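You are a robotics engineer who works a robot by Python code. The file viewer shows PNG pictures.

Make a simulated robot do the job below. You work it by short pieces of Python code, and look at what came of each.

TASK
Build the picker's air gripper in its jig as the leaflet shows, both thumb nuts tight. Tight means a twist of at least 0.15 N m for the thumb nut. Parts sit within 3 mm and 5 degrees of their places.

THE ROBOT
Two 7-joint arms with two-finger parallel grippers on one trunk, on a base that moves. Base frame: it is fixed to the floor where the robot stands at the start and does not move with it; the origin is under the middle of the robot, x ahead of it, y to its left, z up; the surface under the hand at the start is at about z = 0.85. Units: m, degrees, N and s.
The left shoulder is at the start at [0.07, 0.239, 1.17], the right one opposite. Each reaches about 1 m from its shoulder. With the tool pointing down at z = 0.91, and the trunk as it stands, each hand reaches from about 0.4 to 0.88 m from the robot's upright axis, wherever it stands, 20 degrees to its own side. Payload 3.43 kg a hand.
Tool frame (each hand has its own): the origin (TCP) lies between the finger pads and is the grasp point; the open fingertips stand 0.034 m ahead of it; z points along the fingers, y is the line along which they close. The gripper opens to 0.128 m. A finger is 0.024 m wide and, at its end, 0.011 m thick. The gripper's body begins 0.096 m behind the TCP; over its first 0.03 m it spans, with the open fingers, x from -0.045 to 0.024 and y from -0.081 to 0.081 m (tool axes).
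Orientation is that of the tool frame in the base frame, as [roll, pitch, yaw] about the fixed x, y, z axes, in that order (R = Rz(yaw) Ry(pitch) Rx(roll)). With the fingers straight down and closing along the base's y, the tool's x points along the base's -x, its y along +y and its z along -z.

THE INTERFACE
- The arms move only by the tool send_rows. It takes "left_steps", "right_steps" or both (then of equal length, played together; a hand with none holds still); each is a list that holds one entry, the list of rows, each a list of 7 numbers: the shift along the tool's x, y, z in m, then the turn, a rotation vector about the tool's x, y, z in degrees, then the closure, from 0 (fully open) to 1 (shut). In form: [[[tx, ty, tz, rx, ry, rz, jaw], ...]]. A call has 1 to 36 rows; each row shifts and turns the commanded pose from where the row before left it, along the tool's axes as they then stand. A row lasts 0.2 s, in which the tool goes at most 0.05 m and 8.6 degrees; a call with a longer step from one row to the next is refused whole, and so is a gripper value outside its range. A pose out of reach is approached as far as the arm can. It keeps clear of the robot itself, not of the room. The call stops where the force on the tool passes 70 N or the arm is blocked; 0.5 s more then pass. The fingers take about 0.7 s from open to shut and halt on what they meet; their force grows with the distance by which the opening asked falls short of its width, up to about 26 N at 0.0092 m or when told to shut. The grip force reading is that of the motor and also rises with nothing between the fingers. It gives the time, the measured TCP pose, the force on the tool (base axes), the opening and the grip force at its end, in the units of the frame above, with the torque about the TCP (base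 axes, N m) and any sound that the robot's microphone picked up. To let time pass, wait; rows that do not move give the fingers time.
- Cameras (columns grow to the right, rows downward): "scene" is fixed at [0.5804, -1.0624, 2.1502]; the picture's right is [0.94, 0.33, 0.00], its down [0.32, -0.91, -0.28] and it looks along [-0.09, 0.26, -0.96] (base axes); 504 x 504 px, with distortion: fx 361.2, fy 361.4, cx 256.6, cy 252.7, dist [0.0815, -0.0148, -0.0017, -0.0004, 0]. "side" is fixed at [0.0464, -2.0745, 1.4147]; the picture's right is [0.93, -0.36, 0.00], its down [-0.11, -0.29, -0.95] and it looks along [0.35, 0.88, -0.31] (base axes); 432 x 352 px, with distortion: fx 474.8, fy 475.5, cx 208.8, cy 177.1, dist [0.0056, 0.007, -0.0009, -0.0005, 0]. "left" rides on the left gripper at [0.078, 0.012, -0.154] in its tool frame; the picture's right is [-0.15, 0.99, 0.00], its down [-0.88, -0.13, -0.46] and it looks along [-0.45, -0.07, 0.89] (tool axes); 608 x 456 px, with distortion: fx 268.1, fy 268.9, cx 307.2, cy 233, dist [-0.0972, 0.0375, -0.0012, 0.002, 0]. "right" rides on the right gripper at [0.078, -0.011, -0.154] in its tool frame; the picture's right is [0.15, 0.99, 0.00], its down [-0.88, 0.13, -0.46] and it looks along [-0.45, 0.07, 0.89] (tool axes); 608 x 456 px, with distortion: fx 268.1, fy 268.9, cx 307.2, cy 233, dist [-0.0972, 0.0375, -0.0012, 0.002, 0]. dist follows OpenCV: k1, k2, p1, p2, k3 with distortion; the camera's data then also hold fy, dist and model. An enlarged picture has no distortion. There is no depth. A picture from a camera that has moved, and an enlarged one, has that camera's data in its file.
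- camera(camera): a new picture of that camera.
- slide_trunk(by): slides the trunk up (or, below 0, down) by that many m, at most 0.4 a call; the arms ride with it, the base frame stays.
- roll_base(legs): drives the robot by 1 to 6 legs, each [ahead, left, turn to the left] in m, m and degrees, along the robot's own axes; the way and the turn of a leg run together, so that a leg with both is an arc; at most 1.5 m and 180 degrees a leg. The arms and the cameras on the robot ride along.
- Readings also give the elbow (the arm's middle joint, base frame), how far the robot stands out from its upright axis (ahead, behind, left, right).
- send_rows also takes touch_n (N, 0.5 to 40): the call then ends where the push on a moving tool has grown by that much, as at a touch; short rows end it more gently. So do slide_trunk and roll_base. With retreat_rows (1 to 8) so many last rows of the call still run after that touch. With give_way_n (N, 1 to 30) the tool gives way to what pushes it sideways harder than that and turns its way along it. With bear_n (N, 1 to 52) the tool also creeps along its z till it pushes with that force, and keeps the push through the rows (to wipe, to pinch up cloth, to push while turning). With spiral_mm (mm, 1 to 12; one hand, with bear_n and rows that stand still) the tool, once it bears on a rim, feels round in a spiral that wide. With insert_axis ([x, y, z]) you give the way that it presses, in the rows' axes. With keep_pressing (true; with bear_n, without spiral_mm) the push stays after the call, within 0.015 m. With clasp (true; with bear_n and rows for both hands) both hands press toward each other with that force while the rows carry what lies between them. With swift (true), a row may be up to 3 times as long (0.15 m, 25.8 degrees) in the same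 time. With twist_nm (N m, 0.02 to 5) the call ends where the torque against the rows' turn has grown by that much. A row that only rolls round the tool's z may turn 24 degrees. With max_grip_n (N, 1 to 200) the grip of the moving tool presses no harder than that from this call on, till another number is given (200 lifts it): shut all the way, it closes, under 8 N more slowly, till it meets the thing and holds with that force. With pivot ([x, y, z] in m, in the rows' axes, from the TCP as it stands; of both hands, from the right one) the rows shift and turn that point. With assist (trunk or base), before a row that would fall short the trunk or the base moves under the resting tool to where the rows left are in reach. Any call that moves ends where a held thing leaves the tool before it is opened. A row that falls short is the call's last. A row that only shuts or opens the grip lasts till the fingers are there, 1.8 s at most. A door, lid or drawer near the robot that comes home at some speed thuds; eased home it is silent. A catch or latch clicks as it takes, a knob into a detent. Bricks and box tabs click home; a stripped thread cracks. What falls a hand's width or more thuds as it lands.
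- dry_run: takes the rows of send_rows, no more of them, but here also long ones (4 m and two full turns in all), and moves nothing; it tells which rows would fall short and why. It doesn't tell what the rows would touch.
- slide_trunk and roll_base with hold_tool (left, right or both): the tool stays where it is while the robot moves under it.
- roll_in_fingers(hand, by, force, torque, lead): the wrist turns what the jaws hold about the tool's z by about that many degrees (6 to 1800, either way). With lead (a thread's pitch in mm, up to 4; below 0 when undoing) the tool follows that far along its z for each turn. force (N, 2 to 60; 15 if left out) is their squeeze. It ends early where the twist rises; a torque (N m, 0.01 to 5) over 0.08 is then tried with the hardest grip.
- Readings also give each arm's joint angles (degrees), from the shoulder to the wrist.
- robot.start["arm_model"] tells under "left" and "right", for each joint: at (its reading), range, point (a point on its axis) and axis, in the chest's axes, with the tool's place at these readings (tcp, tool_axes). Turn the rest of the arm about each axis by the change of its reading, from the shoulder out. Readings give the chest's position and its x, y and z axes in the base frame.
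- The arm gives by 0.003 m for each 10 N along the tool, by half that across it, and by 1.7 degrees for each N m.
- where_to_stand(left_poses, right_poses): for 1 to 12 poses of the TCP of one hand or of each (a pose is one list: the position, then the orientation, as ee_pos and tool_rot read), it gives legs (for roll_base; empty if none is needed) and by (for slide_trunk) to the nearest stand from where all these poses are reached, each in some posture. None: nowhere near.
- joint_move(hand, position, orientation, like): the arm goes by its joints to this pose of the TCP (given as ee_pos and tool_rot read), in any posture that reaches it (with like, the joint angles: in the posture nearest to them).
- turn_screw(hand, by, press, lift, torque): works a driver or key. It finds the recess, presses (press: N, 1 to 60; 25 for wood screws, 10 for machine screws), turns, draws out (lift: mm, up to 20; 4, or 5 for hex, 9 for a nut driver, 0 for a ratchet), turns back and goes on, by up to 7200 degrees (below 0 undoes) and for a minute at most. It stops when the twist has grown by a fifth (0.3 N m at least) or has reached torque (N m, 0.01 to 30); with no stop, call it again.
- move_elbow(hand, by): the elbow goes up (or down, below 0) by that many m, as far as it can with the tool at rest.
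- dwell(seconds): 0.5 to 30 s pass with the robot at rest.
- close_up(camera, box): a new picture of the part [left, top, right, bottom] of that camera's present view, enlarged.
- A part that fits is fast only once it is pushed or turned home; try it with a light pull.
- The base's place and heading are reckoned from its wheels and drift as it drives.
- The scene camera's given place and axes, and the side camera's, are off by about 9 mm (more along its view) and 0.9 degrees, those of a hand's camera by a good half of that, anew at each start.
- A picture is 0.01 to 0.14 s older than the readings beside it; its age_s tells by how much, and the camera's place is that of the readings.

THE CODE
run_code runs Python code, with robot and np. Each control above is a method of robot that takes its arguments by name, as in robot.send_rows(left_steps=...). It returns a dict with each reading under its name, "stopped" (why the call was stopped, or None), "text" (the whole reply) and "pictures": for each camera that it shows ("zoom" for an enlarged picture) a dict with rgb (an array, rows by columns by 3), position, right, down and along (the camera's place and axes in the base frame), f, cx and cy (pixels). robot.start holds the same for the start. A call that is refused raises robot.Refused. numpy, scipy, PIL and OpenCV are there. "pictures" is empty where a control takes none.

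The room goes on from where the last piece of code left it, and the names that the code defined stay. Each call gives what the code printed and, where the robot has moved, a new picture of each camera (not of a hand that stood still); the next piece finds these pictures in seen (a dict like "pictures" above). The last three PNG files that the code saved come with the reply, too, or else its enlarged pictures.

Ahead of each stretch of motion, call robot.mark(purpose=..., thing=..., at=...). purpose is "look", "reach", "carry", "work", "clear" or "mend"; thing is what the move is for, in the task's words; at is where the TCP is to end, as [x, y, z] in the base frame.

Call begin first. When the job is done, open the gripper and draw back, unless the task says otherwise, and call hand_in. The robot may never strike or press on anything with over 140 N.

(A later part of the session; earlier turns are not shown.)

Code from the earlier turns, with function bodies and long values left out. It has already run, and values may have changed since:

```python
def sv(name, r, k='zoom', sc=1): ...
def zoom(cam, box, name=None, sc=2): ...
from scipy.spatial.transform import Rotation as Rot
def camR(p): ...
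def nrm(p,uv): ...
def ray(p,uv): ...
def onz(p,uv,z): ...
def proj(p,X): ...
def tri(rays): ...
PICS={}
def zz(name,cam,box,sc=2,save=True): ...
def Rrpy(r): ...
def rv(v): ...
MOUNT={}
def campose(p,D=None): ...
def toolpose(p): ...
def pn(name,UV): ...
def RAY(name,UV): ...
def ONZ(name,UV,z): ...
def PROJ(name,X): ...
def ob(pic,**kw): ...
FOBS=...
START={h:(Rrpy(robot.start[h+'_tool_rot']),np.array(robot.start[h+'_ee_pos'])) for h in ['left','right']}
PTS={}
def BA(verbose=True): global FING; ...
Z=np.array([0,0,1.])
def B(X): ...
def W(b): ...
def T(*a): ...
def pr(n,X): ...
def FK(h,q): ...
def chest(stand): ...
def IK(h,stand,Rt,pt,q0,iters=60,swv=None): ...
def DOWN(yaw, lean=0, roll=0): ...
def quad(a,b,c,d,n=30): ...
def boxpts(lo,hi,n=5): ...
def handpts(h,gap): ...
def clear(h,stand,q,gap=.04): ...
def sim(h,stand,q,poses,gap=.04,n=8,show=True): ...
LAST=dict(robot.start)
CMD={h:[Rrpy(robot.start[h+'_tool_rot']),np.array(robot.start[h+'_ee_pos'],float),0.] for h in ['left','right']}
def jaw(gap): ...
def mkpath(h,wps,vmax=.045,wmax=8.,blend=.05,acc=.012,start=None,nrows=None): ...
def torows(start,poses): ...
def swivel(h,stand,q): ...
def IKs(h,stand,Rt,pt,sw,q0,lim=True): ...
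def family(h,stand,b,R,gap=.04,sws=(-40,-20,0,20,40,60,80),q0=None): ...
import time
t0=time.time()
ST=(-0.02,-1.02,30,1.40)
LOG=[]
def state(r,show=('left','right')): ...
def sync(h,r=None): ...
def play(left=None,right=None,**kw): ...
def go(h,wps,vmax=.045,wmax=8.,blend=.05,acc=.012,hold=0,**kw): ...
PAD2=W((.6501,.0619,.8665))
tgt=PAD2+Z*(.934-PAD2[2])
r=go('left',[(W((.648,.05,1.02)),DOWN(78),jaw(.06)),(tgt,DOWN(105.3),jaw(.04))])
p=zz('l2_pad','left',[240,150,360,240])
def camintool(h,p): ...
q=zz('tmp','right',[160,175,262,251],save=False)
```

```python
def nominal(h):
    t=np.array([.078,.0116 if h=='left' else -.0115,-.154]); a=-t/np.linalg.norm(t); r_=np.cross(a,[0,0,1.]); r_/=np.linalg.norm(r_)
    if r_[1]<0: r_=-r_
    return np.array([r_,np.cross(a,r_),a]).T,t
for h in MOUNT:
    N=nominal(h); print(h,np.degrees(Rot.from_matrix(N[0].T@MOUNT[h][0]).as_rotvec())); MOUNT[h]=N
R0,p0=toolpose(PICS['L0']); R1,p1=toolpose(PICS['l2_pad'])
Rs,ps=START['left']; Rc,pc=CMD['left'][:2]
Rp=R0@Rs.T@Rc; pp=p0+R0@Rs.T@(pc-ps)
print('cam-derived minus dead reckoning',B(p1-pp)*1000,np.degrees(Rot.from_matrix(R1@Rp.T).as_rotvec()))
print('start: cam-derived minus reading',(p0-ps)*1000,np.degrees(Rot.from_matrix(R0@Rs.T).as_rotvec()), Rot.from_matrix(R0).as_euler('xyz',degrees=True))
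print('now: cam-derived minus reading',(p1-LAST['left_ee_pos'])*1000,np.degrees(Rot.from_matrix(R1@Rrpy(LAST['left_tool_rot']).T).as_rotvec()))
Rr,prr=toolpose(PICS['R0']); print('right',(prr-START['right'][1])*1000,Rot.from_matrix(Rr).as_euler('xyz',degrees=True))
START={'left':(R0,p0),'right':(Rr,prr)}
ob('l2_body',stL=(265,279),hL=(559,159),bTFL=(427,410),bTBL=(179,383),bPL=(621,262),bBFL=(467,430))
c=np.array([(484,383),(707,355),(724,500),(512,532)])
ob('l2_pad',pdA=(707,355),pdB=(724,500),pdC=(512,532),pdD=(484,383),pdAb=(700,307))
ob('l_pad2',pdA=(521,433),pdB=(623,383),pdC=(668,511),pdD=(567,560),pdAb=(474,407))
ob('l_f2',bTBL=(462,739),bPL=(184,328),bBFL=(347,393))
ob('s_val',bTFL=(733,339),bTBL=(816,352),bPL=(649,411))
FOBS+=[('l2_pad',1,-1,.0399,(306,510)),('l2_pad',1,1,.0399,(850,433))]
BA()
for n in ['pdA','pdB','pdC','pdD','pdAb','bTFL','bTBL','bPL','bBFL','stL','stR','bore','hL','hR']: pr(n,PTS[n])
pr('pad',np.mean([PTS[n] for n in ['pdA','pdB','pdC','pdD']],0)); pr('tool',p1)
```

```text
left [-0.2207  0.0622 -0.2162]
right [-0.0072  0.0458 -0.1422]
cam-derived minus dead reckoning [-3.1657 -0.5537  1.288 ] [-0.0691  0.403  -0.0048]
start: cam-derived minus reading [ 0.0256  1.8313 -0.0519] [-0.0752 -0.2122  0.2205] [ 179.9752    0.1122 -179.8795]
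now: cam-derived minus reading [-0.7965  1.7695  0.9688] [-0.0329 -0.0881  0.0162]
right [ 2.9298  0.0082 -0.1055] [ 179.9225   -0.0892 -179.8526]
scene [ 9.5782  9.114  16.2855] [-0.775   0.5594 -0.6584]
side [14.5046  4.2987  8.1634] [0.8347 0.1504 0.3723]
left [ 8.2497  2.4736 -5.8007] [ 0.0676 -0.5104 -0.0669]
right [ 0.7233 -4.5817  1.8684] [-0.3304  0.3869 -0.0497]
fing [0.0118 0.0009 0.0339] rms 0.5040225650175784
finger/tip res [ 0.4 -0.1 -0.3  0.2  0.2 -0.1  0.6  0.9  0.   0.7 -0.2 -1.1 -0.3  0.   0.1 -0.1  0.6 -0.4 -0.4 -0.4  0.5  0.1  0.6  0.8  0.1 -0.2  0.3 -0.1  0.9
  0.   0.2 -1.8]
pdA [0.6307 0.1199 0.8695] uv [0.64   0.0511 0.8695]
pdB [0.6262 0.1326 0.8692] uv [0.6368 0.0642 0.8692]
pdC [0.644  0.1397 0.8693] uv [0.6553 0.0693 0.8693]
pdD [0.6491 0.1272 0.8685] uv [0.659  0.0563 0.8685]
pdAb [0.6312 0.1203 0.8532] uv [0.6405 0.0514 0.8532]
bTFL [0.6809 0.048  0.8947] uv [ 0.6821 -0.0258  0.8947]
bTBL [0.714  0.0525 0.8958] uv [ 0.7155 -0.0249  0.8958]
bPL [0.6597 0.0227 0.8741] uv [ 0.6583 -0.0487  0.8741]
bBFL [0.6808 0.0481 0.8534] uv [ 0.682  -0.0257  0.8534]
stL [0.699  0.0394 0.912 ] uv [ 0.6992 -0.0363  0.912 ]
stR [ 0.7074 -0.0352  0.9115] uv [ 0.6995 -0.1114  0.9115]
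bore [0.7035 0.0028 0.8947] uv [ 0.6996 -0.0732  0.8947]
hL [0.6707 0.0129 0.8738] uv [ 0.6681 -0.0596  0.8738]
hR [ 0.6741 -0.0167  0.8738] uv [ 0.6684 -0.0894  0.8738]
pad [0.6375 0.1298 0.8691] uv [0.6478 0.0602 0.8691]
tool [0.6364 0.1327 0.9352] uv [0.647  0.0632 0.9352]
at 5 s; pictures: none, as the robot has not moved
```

```python
def csync(h,p=None):
    if p is None:
        p=dict(robot.camera(camera=h)['pictures'][h]); p['cam']=h
    R,t=toolpose(p); CMD[h][0]=R; CMD[h][1]=t; return R,t
def grip(h,j,n=1,**kw):
    return play(**{h:[[CMD[h][0],CMD[h][1],j]]*n},**kw)
def trunk(by):
    r=robot.slide_trunk(by=by)
    for h in CMD: CMD[h][1]=CMD[h][1]+Z*by
    state(r); return r
csync('left',PICS['l2_pad'])
g=W((.6483,.0604,.8928))
robot.mark(purpose='reach',thing='orange jaw pad',at=[float(x) for x in g])
go('left',[(g,DOWN(105.3),jaw(.032))],vmax=.02,acc=.008)
r=grip('left',1.)
zz('l3_pad','left',[240,165,360,255])
```

```text
t 6.7 stopped: None | chest [0.0034, -0.0011, 1.1689]
  extra {"left joints allow a turn about the tool's z of": [160.0, -170.0]}
  left uv [0.6503 0.0595 0.891 ] -cmd mm [ 2.  -0.9 -1.8] rot-cmd [ 0.34 -0.11  0.1 ] gap 0.0324 grip 0.1 F [-0.4 -0.1 -0.2] T [-0.03, 0.01, 0.02]
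     q [89.0, 28.8, -94.5, 93.0, -91.5, 85.2, -4.1] elbow [0.506 0.366 1.16 ] sw 3
t 7.3 stopped: None | chest [0.0034, -0.001, 1.1689]
  extra {"left joints allow a turn about the tool's z of": [160.0, -170.0]}
  left uv [0.6506 0.0594 0.8936] -cmd mm [ 2.3 -1.   0.8] rot-cmd [ 0.  -0.   0.1] gap 0.0 grip 18.4 F [-0.2 -0.3  0.2] T [0.01, -0.02, 0.0]
     q [88.9, 29.0, -94.3, 93.0, -91.4, 84.9, -4.3] elbow [0.501 0.364 1.163] sw 3
l3_pad.png (1216, 908)
at 7 s; pictures: scene, left, side, l3_pad.png
```

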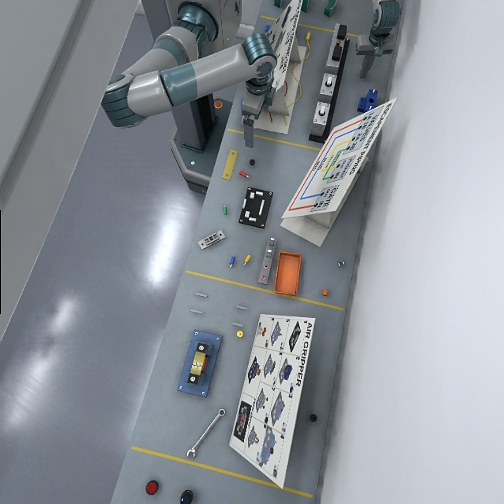

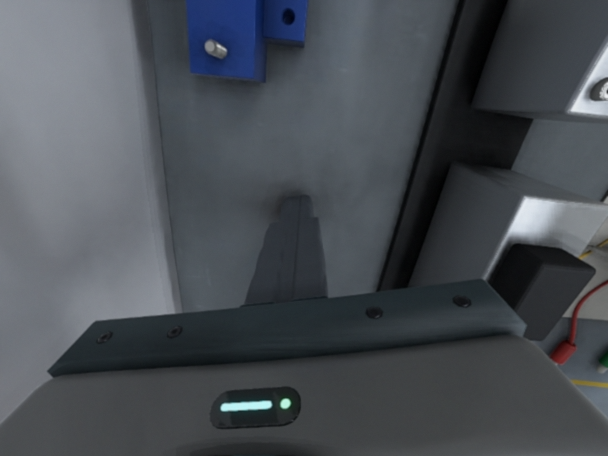

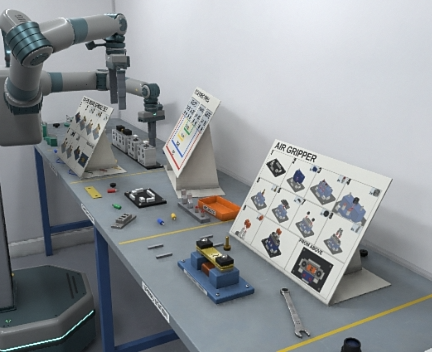

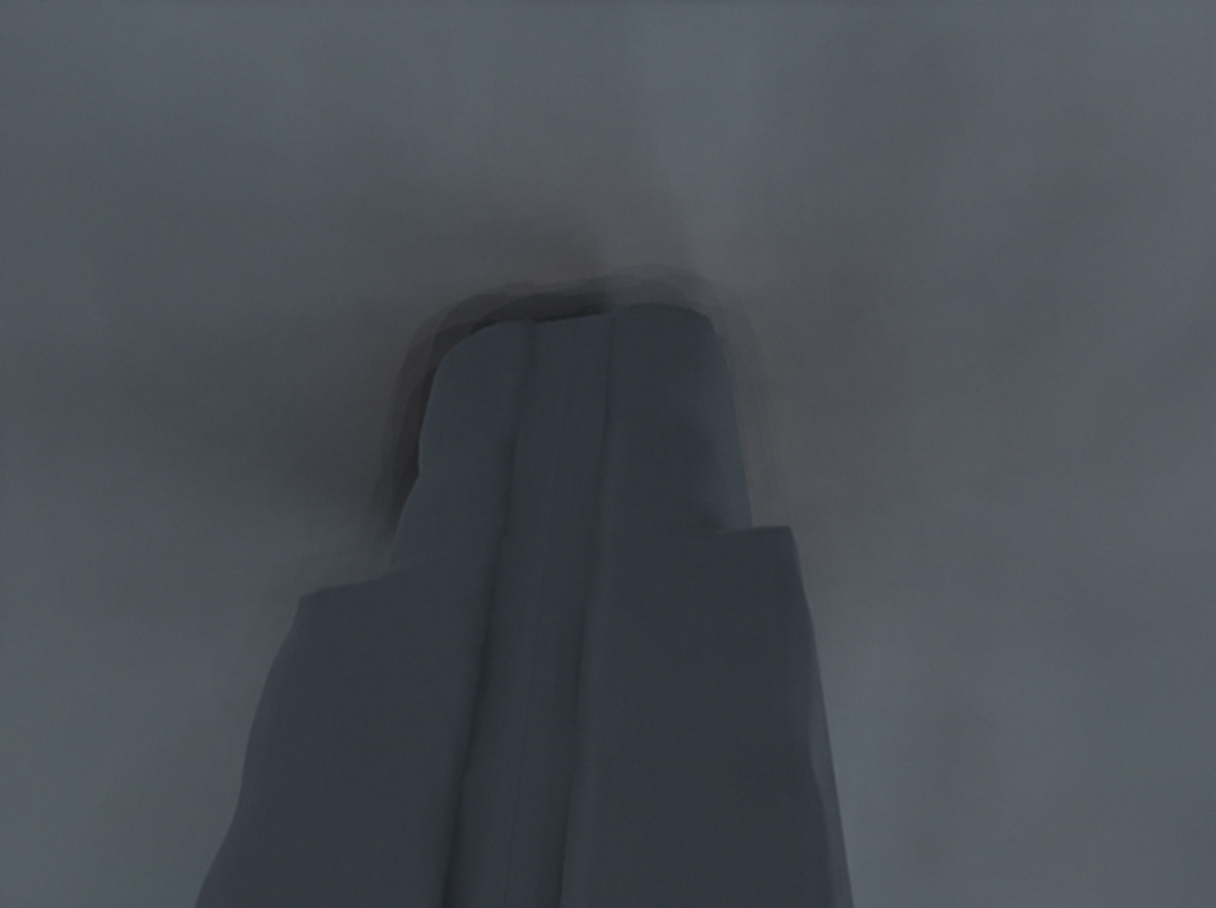

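```python
zz('d3','side',[116,108,188,167],2.5); zz('s3','scene',[325,25,409,109]); zz('l3_full','left',[0,0,608,456])
print(r['text'])
R,t=toolpose(PICS['l3_pad']); pr('tool',t)
```

```text
d3.png (1080, 872)
s3.png (1008, 1008)
l3_full.png (1216, 908)
time: 7.3
left_ee_pos: [0.6404, 0.1293, 0.8936]
left_tool_rot: [-180.0, 0.0, -68.4]
left_force: [-0.2, -0.3, 0.2]
left_mean force: [-0.09, 0.11, -0.2]
left_ft_torque: [0.01, -0.02, 0.0]
left_finger_gap: 0.0
left_gripper_force: 18.4
left_joint angles: [88.9, 29.0, -94.3, 93.0, -91.4, 84.9, -4.3]
left_elbow: [0.4585, 0.4159, 1.1627]
right_ee_pos: [0.3733, -0.4289, 1.1874]
right_tool_rot: [179.9, -0.1, 180.0]
right_force: [-0.2, -0.2, -0.3]
right_mean force: [-0.03, -0.02, 0.26]
right_ft_torque: [0.0, -0.01, -0.02]
right_finger_gap: 0.128
right_gripper_force: 0.0
right_joint angles: [1.5, 116.2, 24.6, 121.7, -54.0, 96.0, -140.9]
right_elbow: [0.0954, -0.6174, 1.3715]
left joints allow a turn about the tool's z of: [160.0, -170.0]
trunk travel left (down, up): [-0.65, 0.29]
robot x, y, heading: [0.0023, -0.0007, 0.1]
stands out: [0.709, 0.299, 0.49, 0.706]
chest position: [0.0034, -0.001, 1.1689]
chest axes: [[1.0, 0.0, -0.0034], [0.0, 1.0, 0.001], [0.0034, -0.001, 1.0]]
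tool [0.6386 0.1305 0.8928] uv [0.649  0.0607 0.8928]
at 7 s; pictures: d3.png, s3.png, l3_full.png
```

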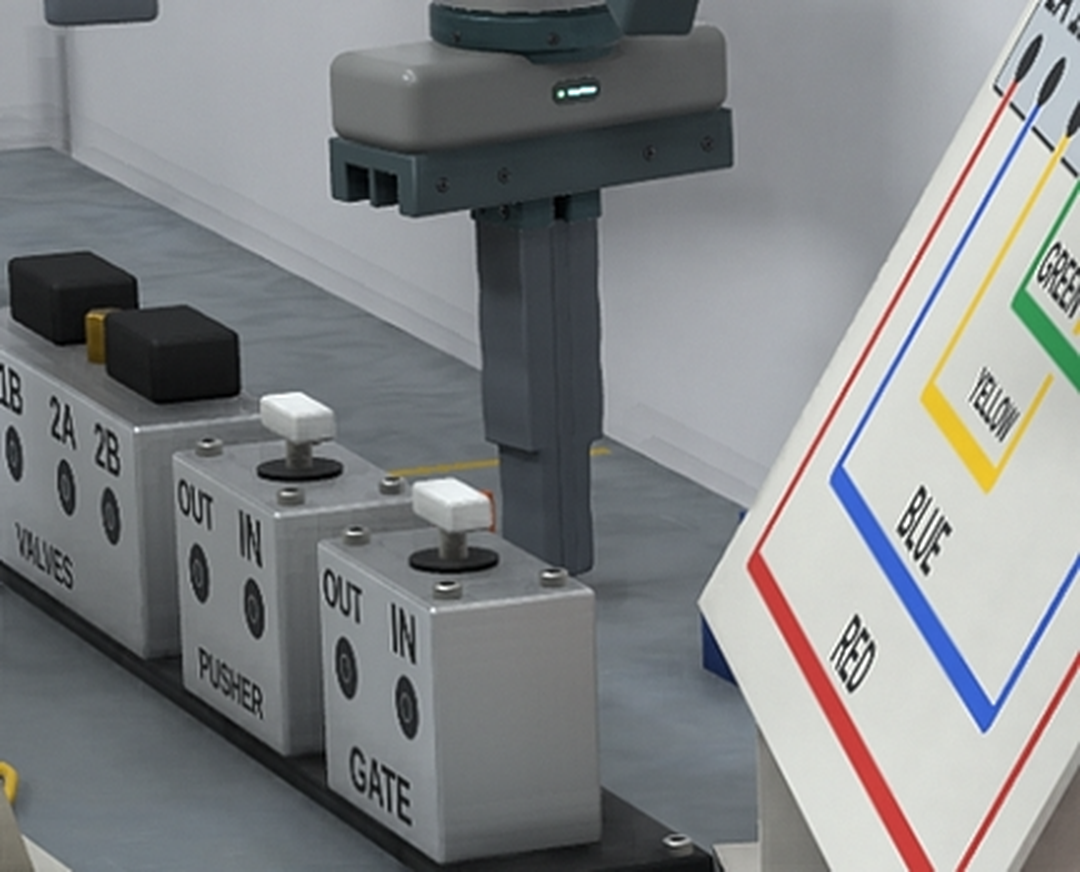

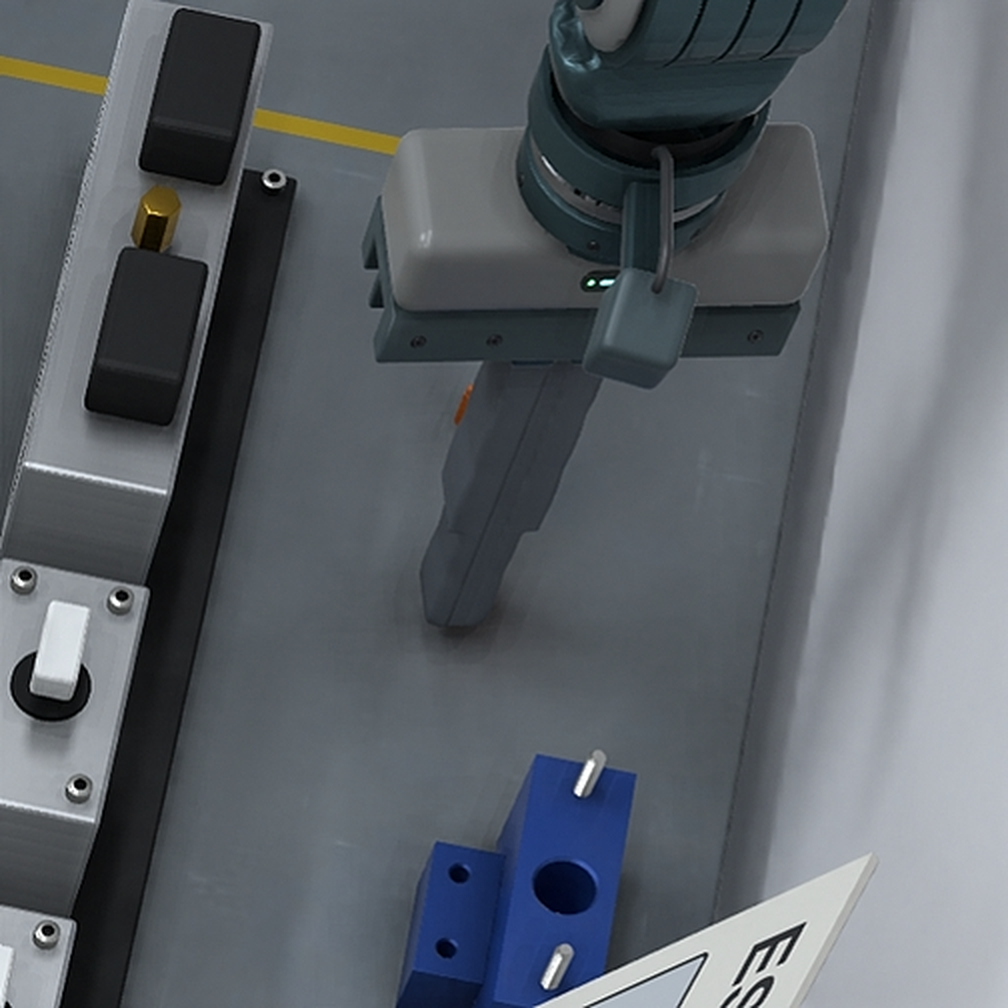

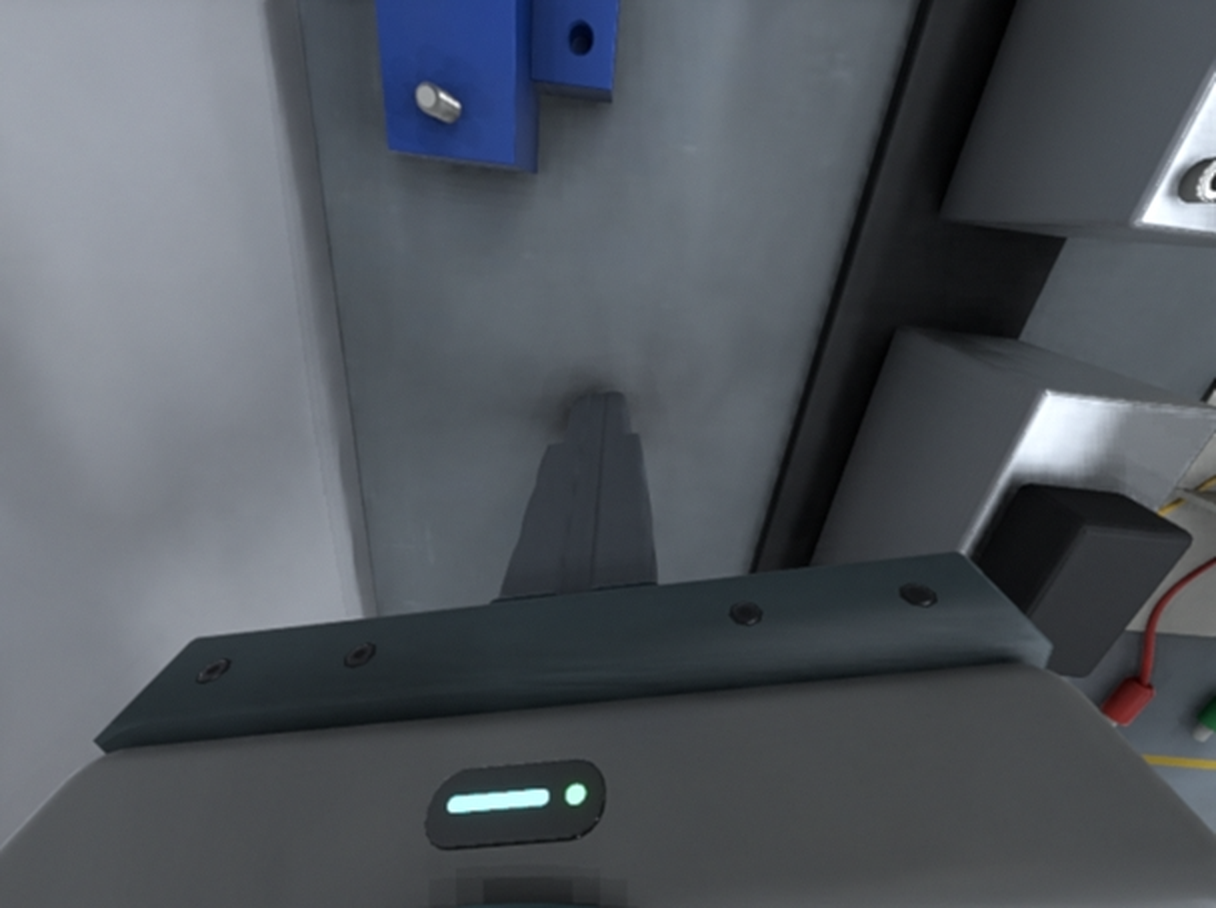

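```python
pr('pad scene',ONZ('s3',(462,405),.858)); pr('tri',T('s3',(468,388),'d3',(490,493)))
zz('d3b','side',[140,133,160,149],2.5); zz('s3b','scene',[354,48,374,68])
```

```text
pad scene [0.6213 0.2125 0.858 ] uv [0.6406 0.1441 0.858 ]
tri [0.6286 0.1966 0.8765] uv [0.6462 0.1276 0.8765] [8.5, 8.5]
d3b.png (1080, 872)
s3b.png (1008, 1008)
at 7 s; pictures: d3b.png, s3b.png
```

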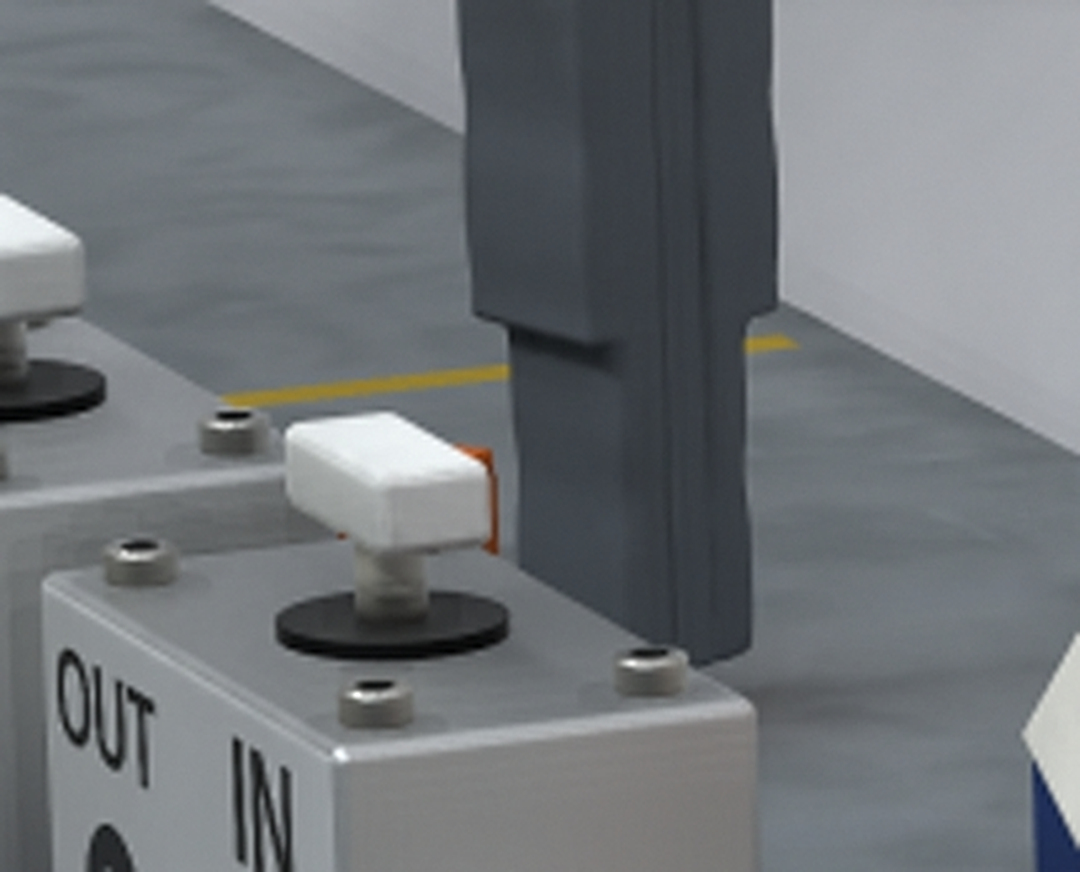

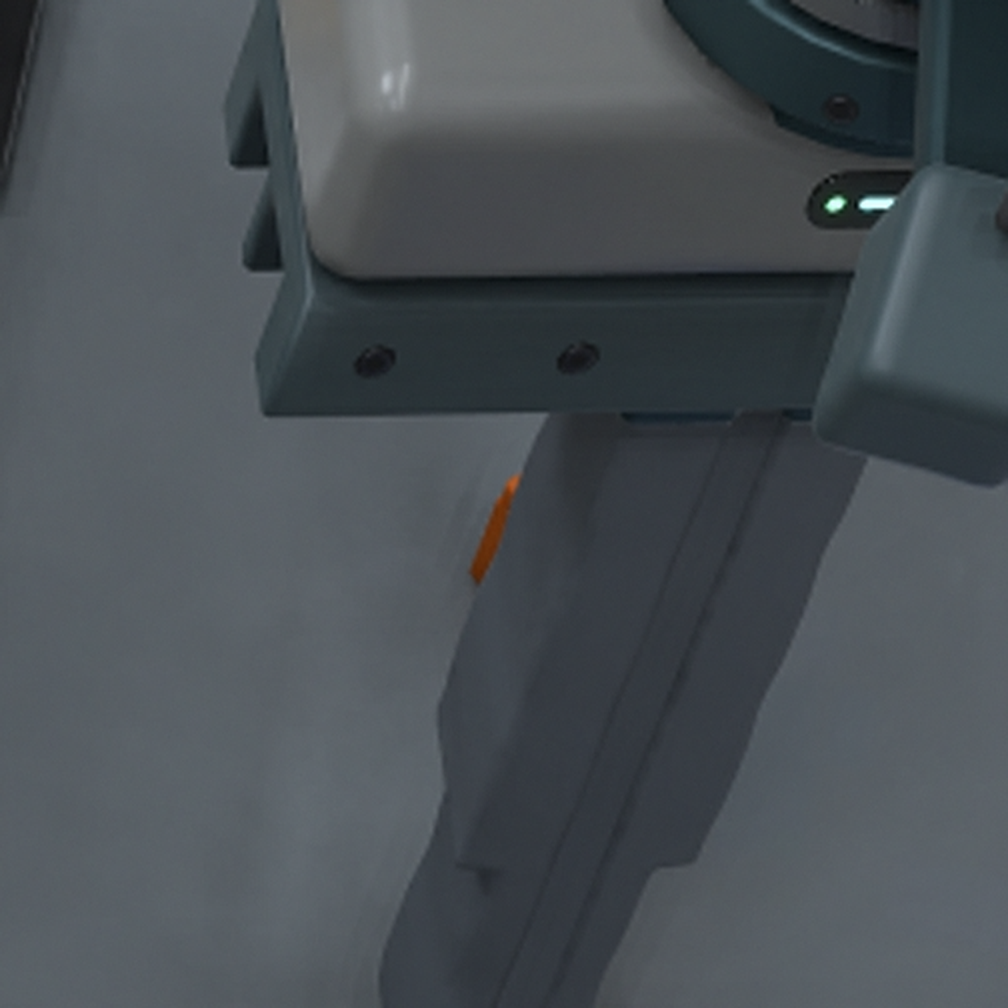

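```python
t=W((.648,.14,.945))
robot.mark(purpose='mend',thing='orange jaw pad',at=[float(x) for x in t])
r=go('left',[(W((.649,.065,.945)),None,jaw(.03)),(t,None,jaw(.04))],vmax=.035,blend=.035)
zz('l4_pad','left',[240,140,360,230]); zz('s4','scene',[325,20,409,104]); zz('d4','side',[116,108,188,167],2.5)
```

```text
t 9.3 stopped: None | chest [0.0033, -0.0008, 1.1684]
  extra {"left joints allow a turn about the tool's z of": [160.0, -180.0]}
  left uv [0.6496 0.1393 0.9453] -cmd mm [ 1.6 -0.7  0.3] rot-cmd [ 0.  -0.   0.1] gap 0.0401 grip 0.0 F [0.2 0.3 0. ] T [-0.02, -0.04, -0.01]
     q [94.3, 38.6, -94.3, 97.6, -87.1, 87.7, -9.6] elbow [0.473 0.433 1.195] sw 3
l4_pad.png (1216, 908)
s4.png (1008, 1008)
d4.png (1080, 872)
at 9 s; pictures: scene, left, side, l4_pad.png, s4.png, d4.png
```

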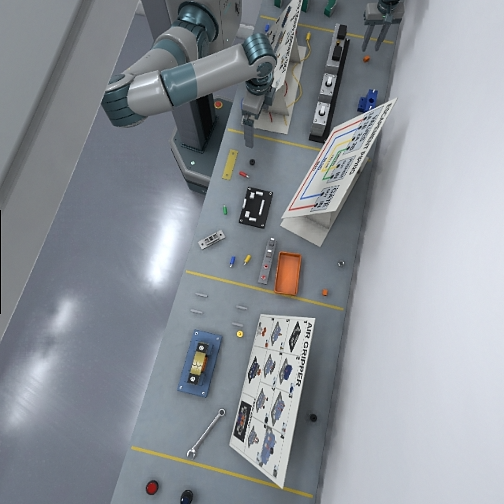

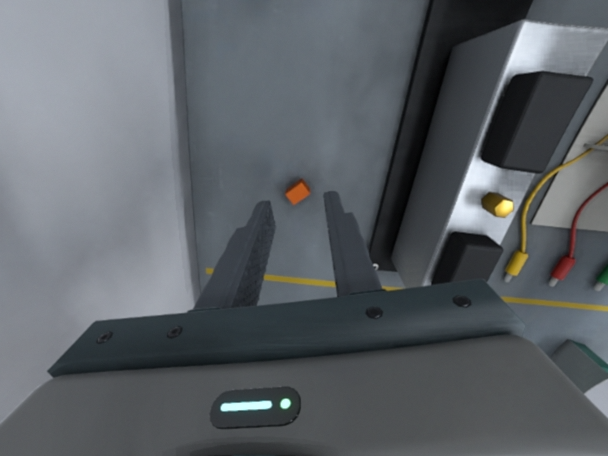

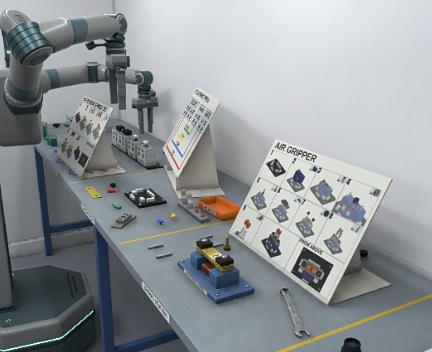

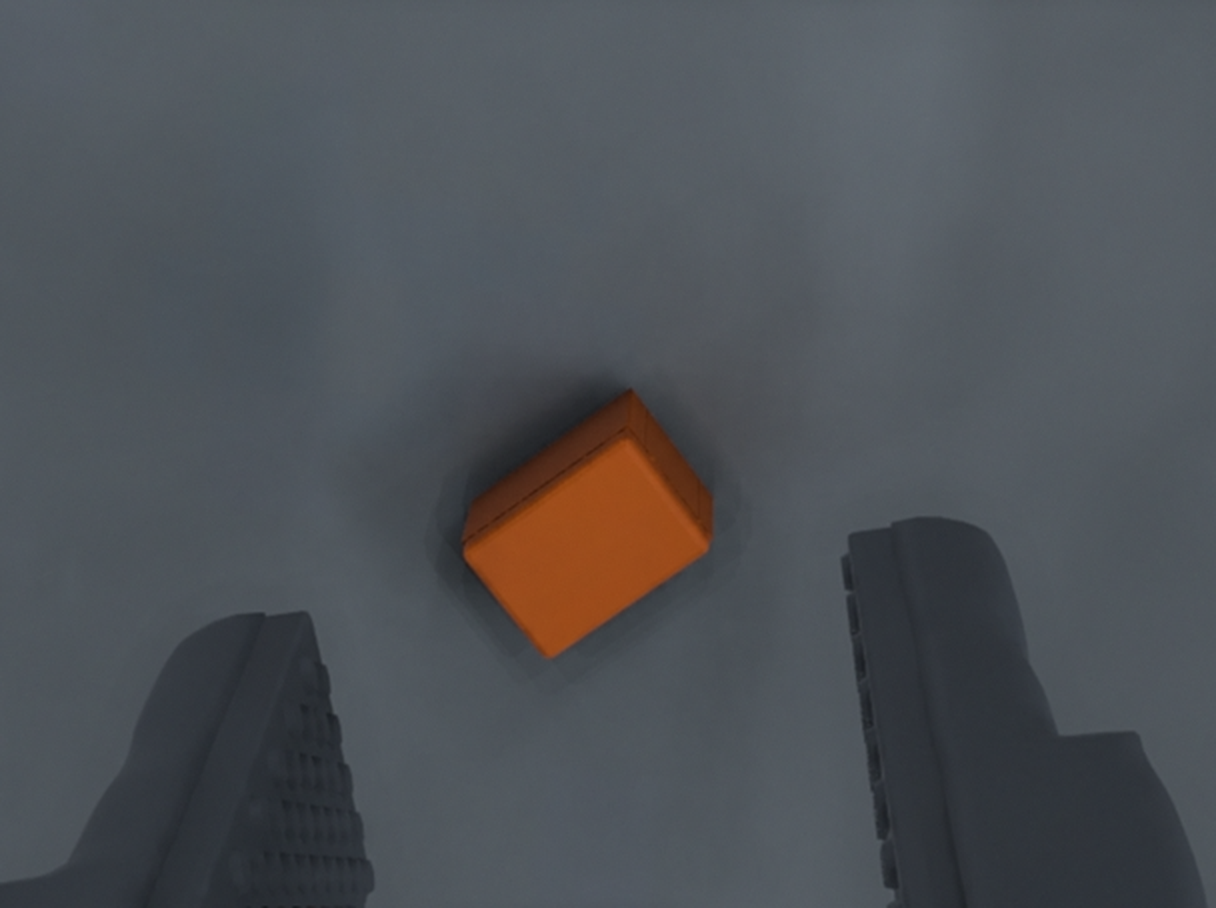

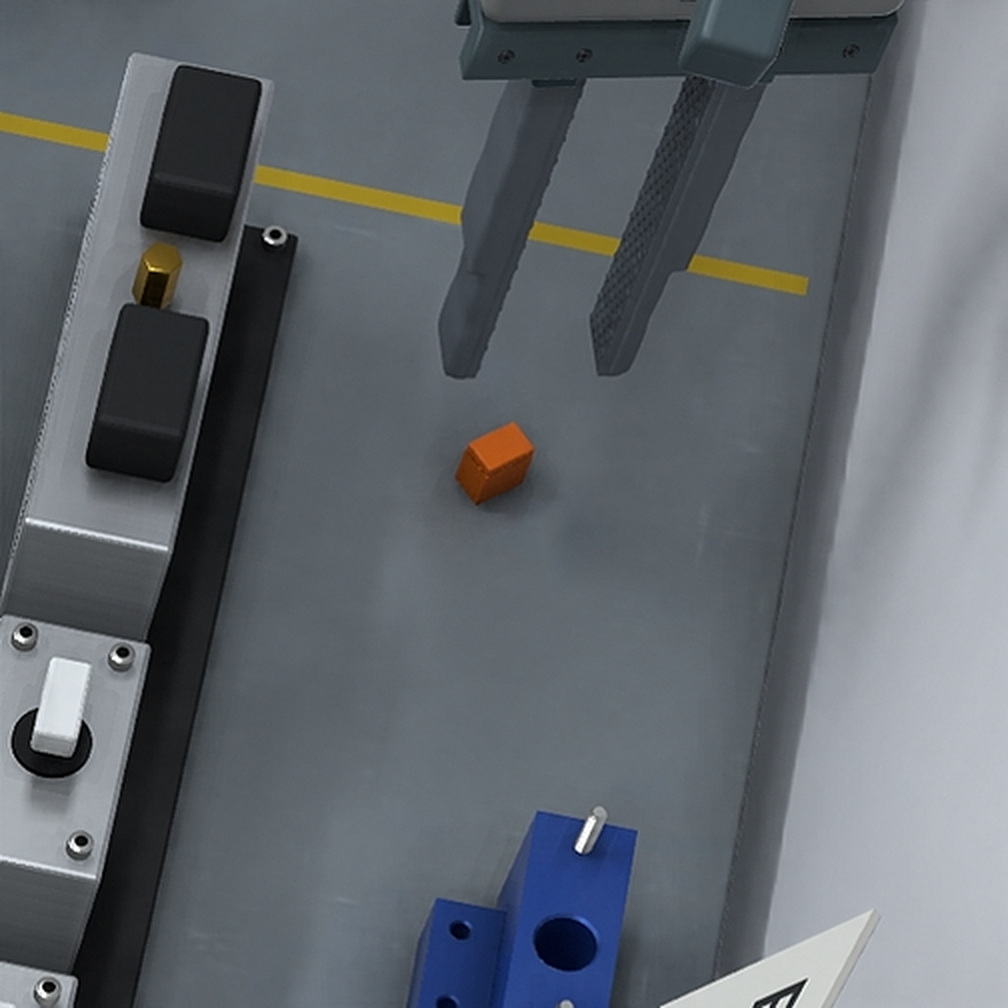

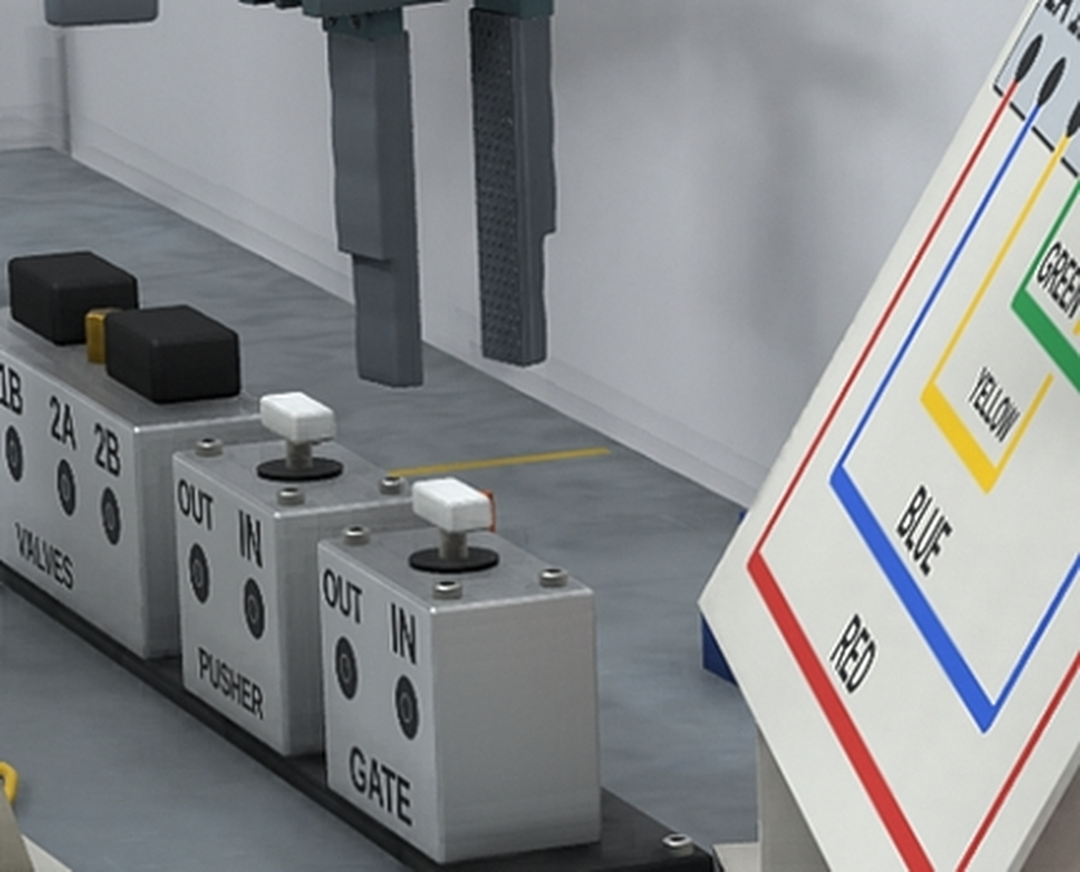

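```python
ob('l4_pad',qA=(627,433),qB=(712,548),qC=(549,661),qD=(461,548),qAb=(633,389))
ob('s4',qA=(487,473),qB=(468,447),qC=(516,422),qD=(535,448),qAb=(478,504),stL=(599,813),bore=(565,943),hL=(459,930),bTFL=(538,811),bTBL=(637,830),bPL=(436,899))
ob('s3',stL=(598,756),bore=(565,886),hL=(458,873),hR=(446,948),stR=(564,949),bTFL=(537,754),bTBL=(636,773),bPL=(436,842))
ob('l3_full',stL=(427,97),hL=(581,38),bTFL=(517,167),bTBL=(389,149),bPL=(611,91),bBFL=(536,173))
ob('l4_pad',); 
BA()
for n in ['qA','qB','qC','qD','qAb','pdA','pdAb','bTFL','bBFL','stL','bore','hL','yl2','yhL','jFL']: pr(n,PTS[n])
c=[PTS[n] for n in ['qA','qB','qC','qD']]; pr('pad',np.mean(c,0)); d=B(c[2]+c[3]-c[0]-c[1]); print(np.degrees(np.arctan2(d[1],d[0])),np.linalg.norm(d)/2,np.linalg.norm(c[1]+c[2]-c[0]-c[3])/2)
R,t=toolpose(PICS['l4_pad']); pr('tool',t)
for z in (.866,.869):
    c=[ONZ('l4_pad',uv,z) for uv in [(627,433),(712,548),(549,661),(461,548)]]; d=B(c[2]+c[3]-c[0]-c[1]); print(B(np.mean(c,0)),np.degrees(np.arctan2(d[1],d[0])),np.linalg.norm(d)/2,np.linalg.norm(c[1]+c[2]-c[0]-c[3])/2)
```

```text
scene [ 9.7241  9.3825 17.1479] [-0.7529  0.5632 -0.669 ]
side [14.5708  4.4866  9.1747] [0.8468 0.146  0.3658]
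left [ 8.0875  2.4623 -5.6682] [ 0.0705 -0.4809 -0.0936]
right [ 0.6338 -4.6848  2.0057] [-0.3562  0.41   -0.051 ]
fing [0.0117 0.0009 0.0339] rms 0.6146508213168785
  big l3_full stL [-2.5825 -1.2992]
  big l3_full bTFL [-3.7924 -2.0437]
  big l3_full bTBL [-2.2535  0.4454]
finger/tip res [ 0.6 -0.3 -0.1  0.1  0.5  0.1  0.8  1.1  0.   0.7 -0.2 -1.1 -0.2  0.   0.1 -0.1  0.9 -0.5 -0.2 -0.4  0.5  0.1  0.6  0.8  0.1 -0.1  0.4 -0.   0.7
 -0.   0.2 -1.8]
qA [0.6306 0.2018 0.8671] uv [0.6487 0.1325 0.8671]
qB [0.6205 0.211  0.8664] uv [0.6396 0.1427 0.8664]
qC [0.6331 0.2246 0.8689] uv [0.6537 0.1549 0.8689]
qD [0.6433 0.2152 0.8699] uv [0.6627 0.1444 0.8699]
qAb [0.6305 0.2013 0.8539] uv [0.6486 0.132  0.8539]
pdA [0.6308 0.12   0.869 ] uv [0.64   0.0512 0.869 ]
pdAb [0.6313 0.1204 0.8528] uv [0.6406 0.0516 0.8528]
bTFL [0.6808 0.0483 0.8951] uv [ 0.682  -0.0255  0.8951]
bBFL [0.6809 0.0482 0.8531] uv [ 0.6821 -0.0256  0.8531]
stL [0.699  0.0396 0.9119] uv [ 0.6991 -0.0361  0.9119]
bore [0.7033 0.0028 0.8945] uv [ 0.6995 -0.0732  0.8945]
hL [0.6706 0.013  0.8737] uv [ 0.668  -0.0595  0.8737]
yl2 [ 0.2701 -0.8776  0.8491] uv [ 0.1737 -0.9016  0.8491]
yhL [ 0.262  -0.3793  0.8558] uv [ 0.2195 -0.4054  0.8558]
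jFL [ 0.3754 -0.5     0.864 ] uv [ 0.3192 -0.5376  0.864 ]
pad [0.6319 0.2131 0.8681] uv [0.6512 0.1437 0.8681]
40.56268021961297 0.01867888360708978 0.013769402467404894
tool [0.6292 0.2111 0.9458] uv [0.6483 0.1419 0.9458]
[0.6512 0.1444 0.866 ] 42.58383798235317 0.019261450156440686 0.013702637217226024
[0.6512 0.1434 0.869 ] 42.58383798235311 0.019020639768551402 0.013531324187491147
at 9 s; pictures: none, as the robot has not moved
```

```python
csync('left',PICS['l4_pad'])
g=W((.6512,.1436,.8895))
robot.mark(purpose='mend',thing='orange jaw pad',at=[float(x) for x in g])
r=go('left',[(g+Z*.022,DOWN(132.6),jaw(.032)),(g,None,jaw(.029))],vmax=.025,acc=.008,hold=1)
zz('l5_pad','left',[240,160,360,250]); R,t=toolpose(PICS['l5_pad']); pr('tool',t)
zz('s5','scene',[340,30,390,80])
```

```text
t 11.2 stopped: None | chest [0.0033, -0.0007, 1.1684]
  extra {"left joints allow a turn about the tool's z of": [180.0, -150.0]}
  left uv [0.6524 0.141  0.8876] -cmd mm [ 1.2 -2.6 -1.9] rot-cmd [ 0.28 -0.01 -0.5 ] gap 0.0293 grip 0.0 F [ 0.6  0.  -0.1] T [0.0, -0.01, -0.05]
     q [89.5, 38.2, -96.0, 96.5, -91.4, 84.0, 16.7] elbow [0.478 0.43  1.161] sw 4
l5_pad.png (1216, 908)
tool [0.6312 0.2126 0.8877] uv [0.6504 0.1432 0.8877]
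s5.png (1008, 1008)
at 11 s; pictures: scene, left, side, l5_pad.png, s5.png
```

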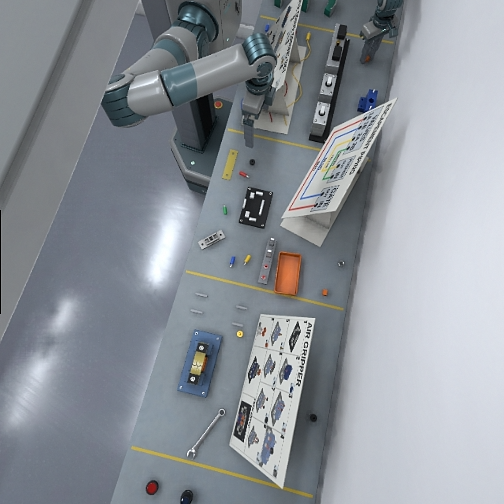

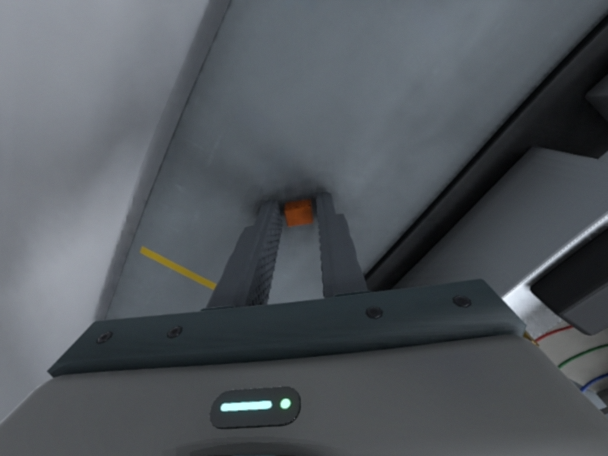

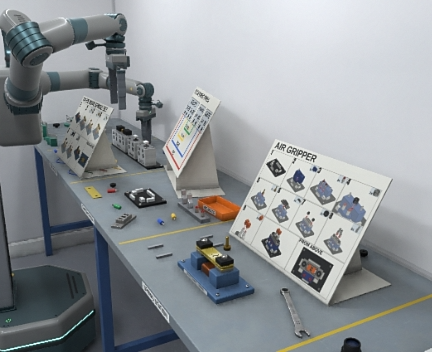

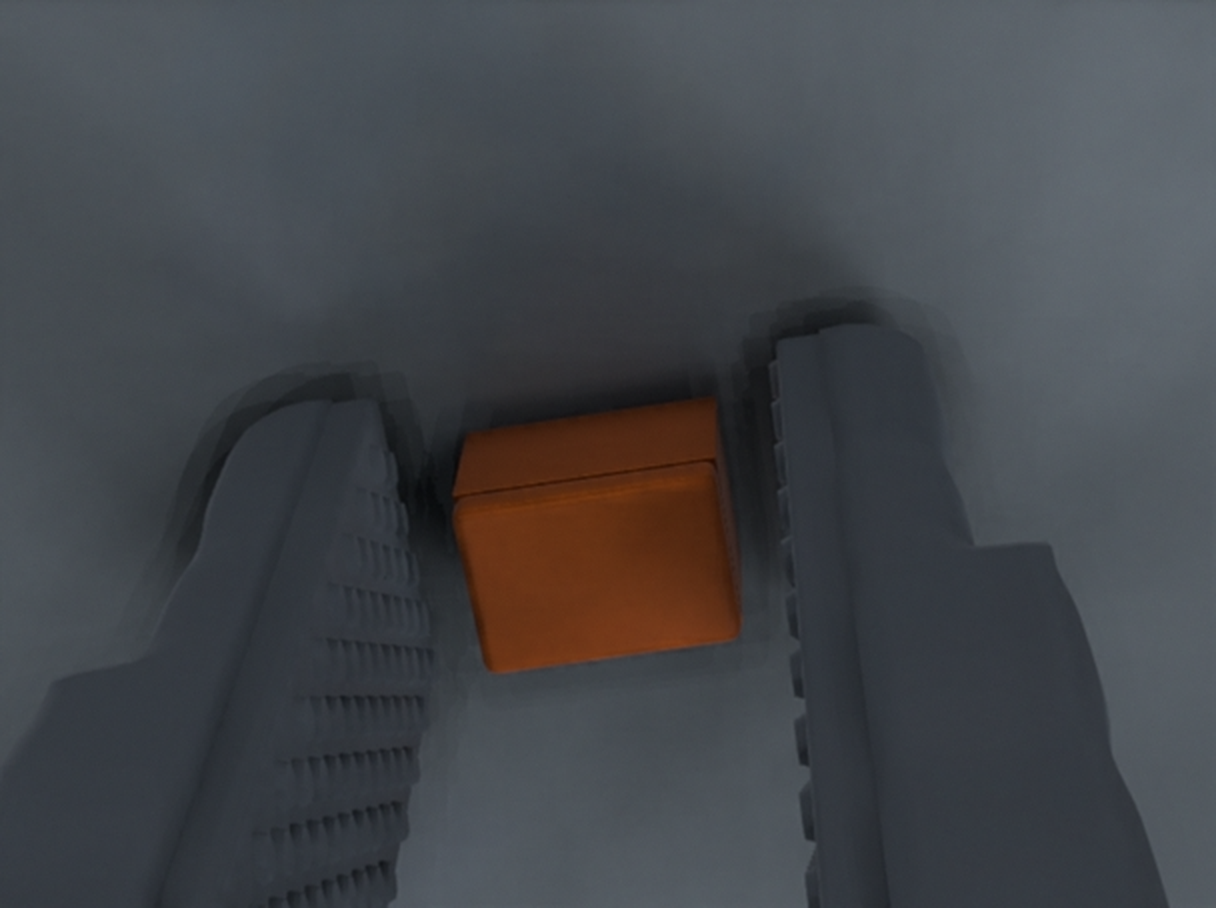

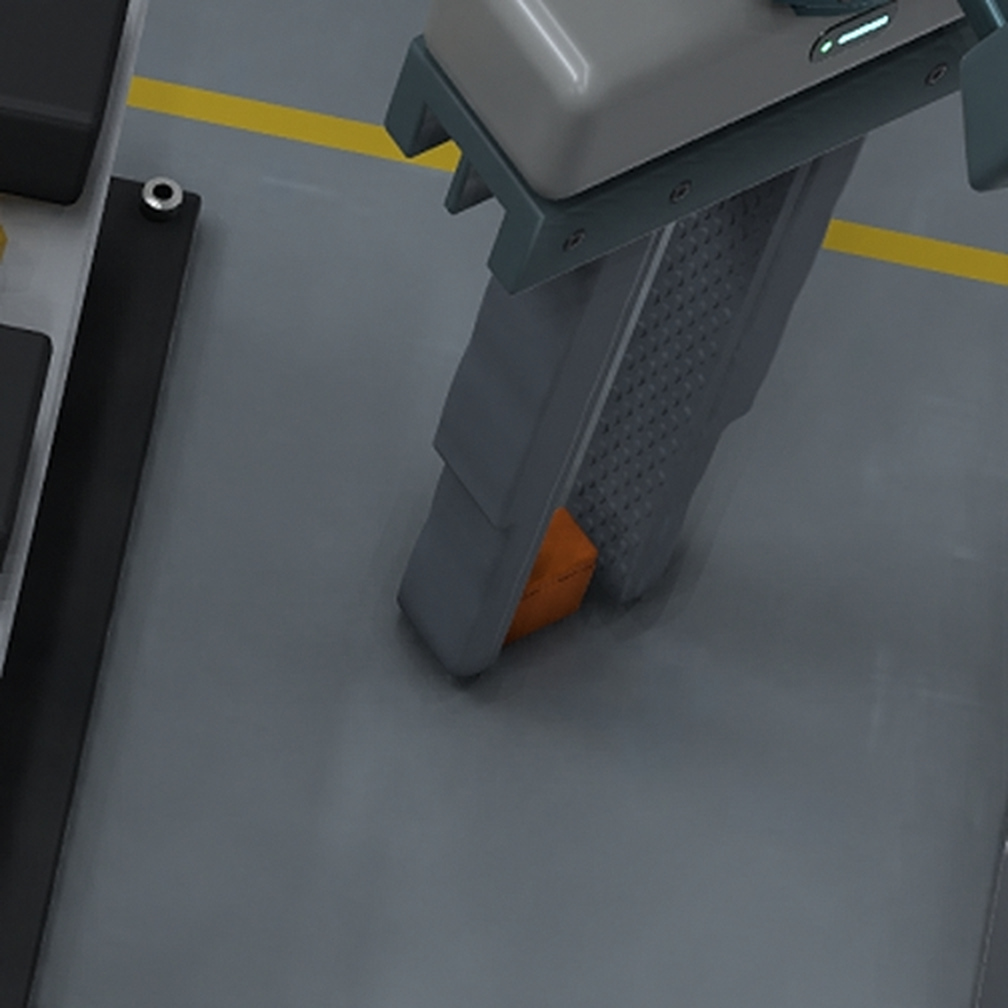

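```python
r=grip('left',1.,max_grip_n=7)
zz('l6_pad','left',[240,160,360,250]); R,t=toolpose(PICS['l6_pad']); pr('tool',t)
```

```text
t 12.4 stopped: None | chest [0.0033, -0.0007, 1.1684]
  extra {"left joints allow a turn about the tool's z of": [180.0, -150.0]}
  left uv [0.6526 0.1414 0.8878] -cmd mm [ 1.4 -2.2 -1.7] rot-cmd [ 0.22  0.06 -0.5 ] gap 0.0192 grip 5.5 F [-0.2 -0.1  0.1] T [0.01, -0.02, 0.0]
     q [89.4, 38.4, -95.9, 96.5, -91.3, 83.9, 16.5] elbow [0.475 0.432 1.162] sw 4
l6_pad.png (1216, 908)
tool [0.6326 0.2135 0.8884] uv [0.6519 0.1439 0.8884]
at 12 s; pictures: scene, left, side, l6_pad.png
```

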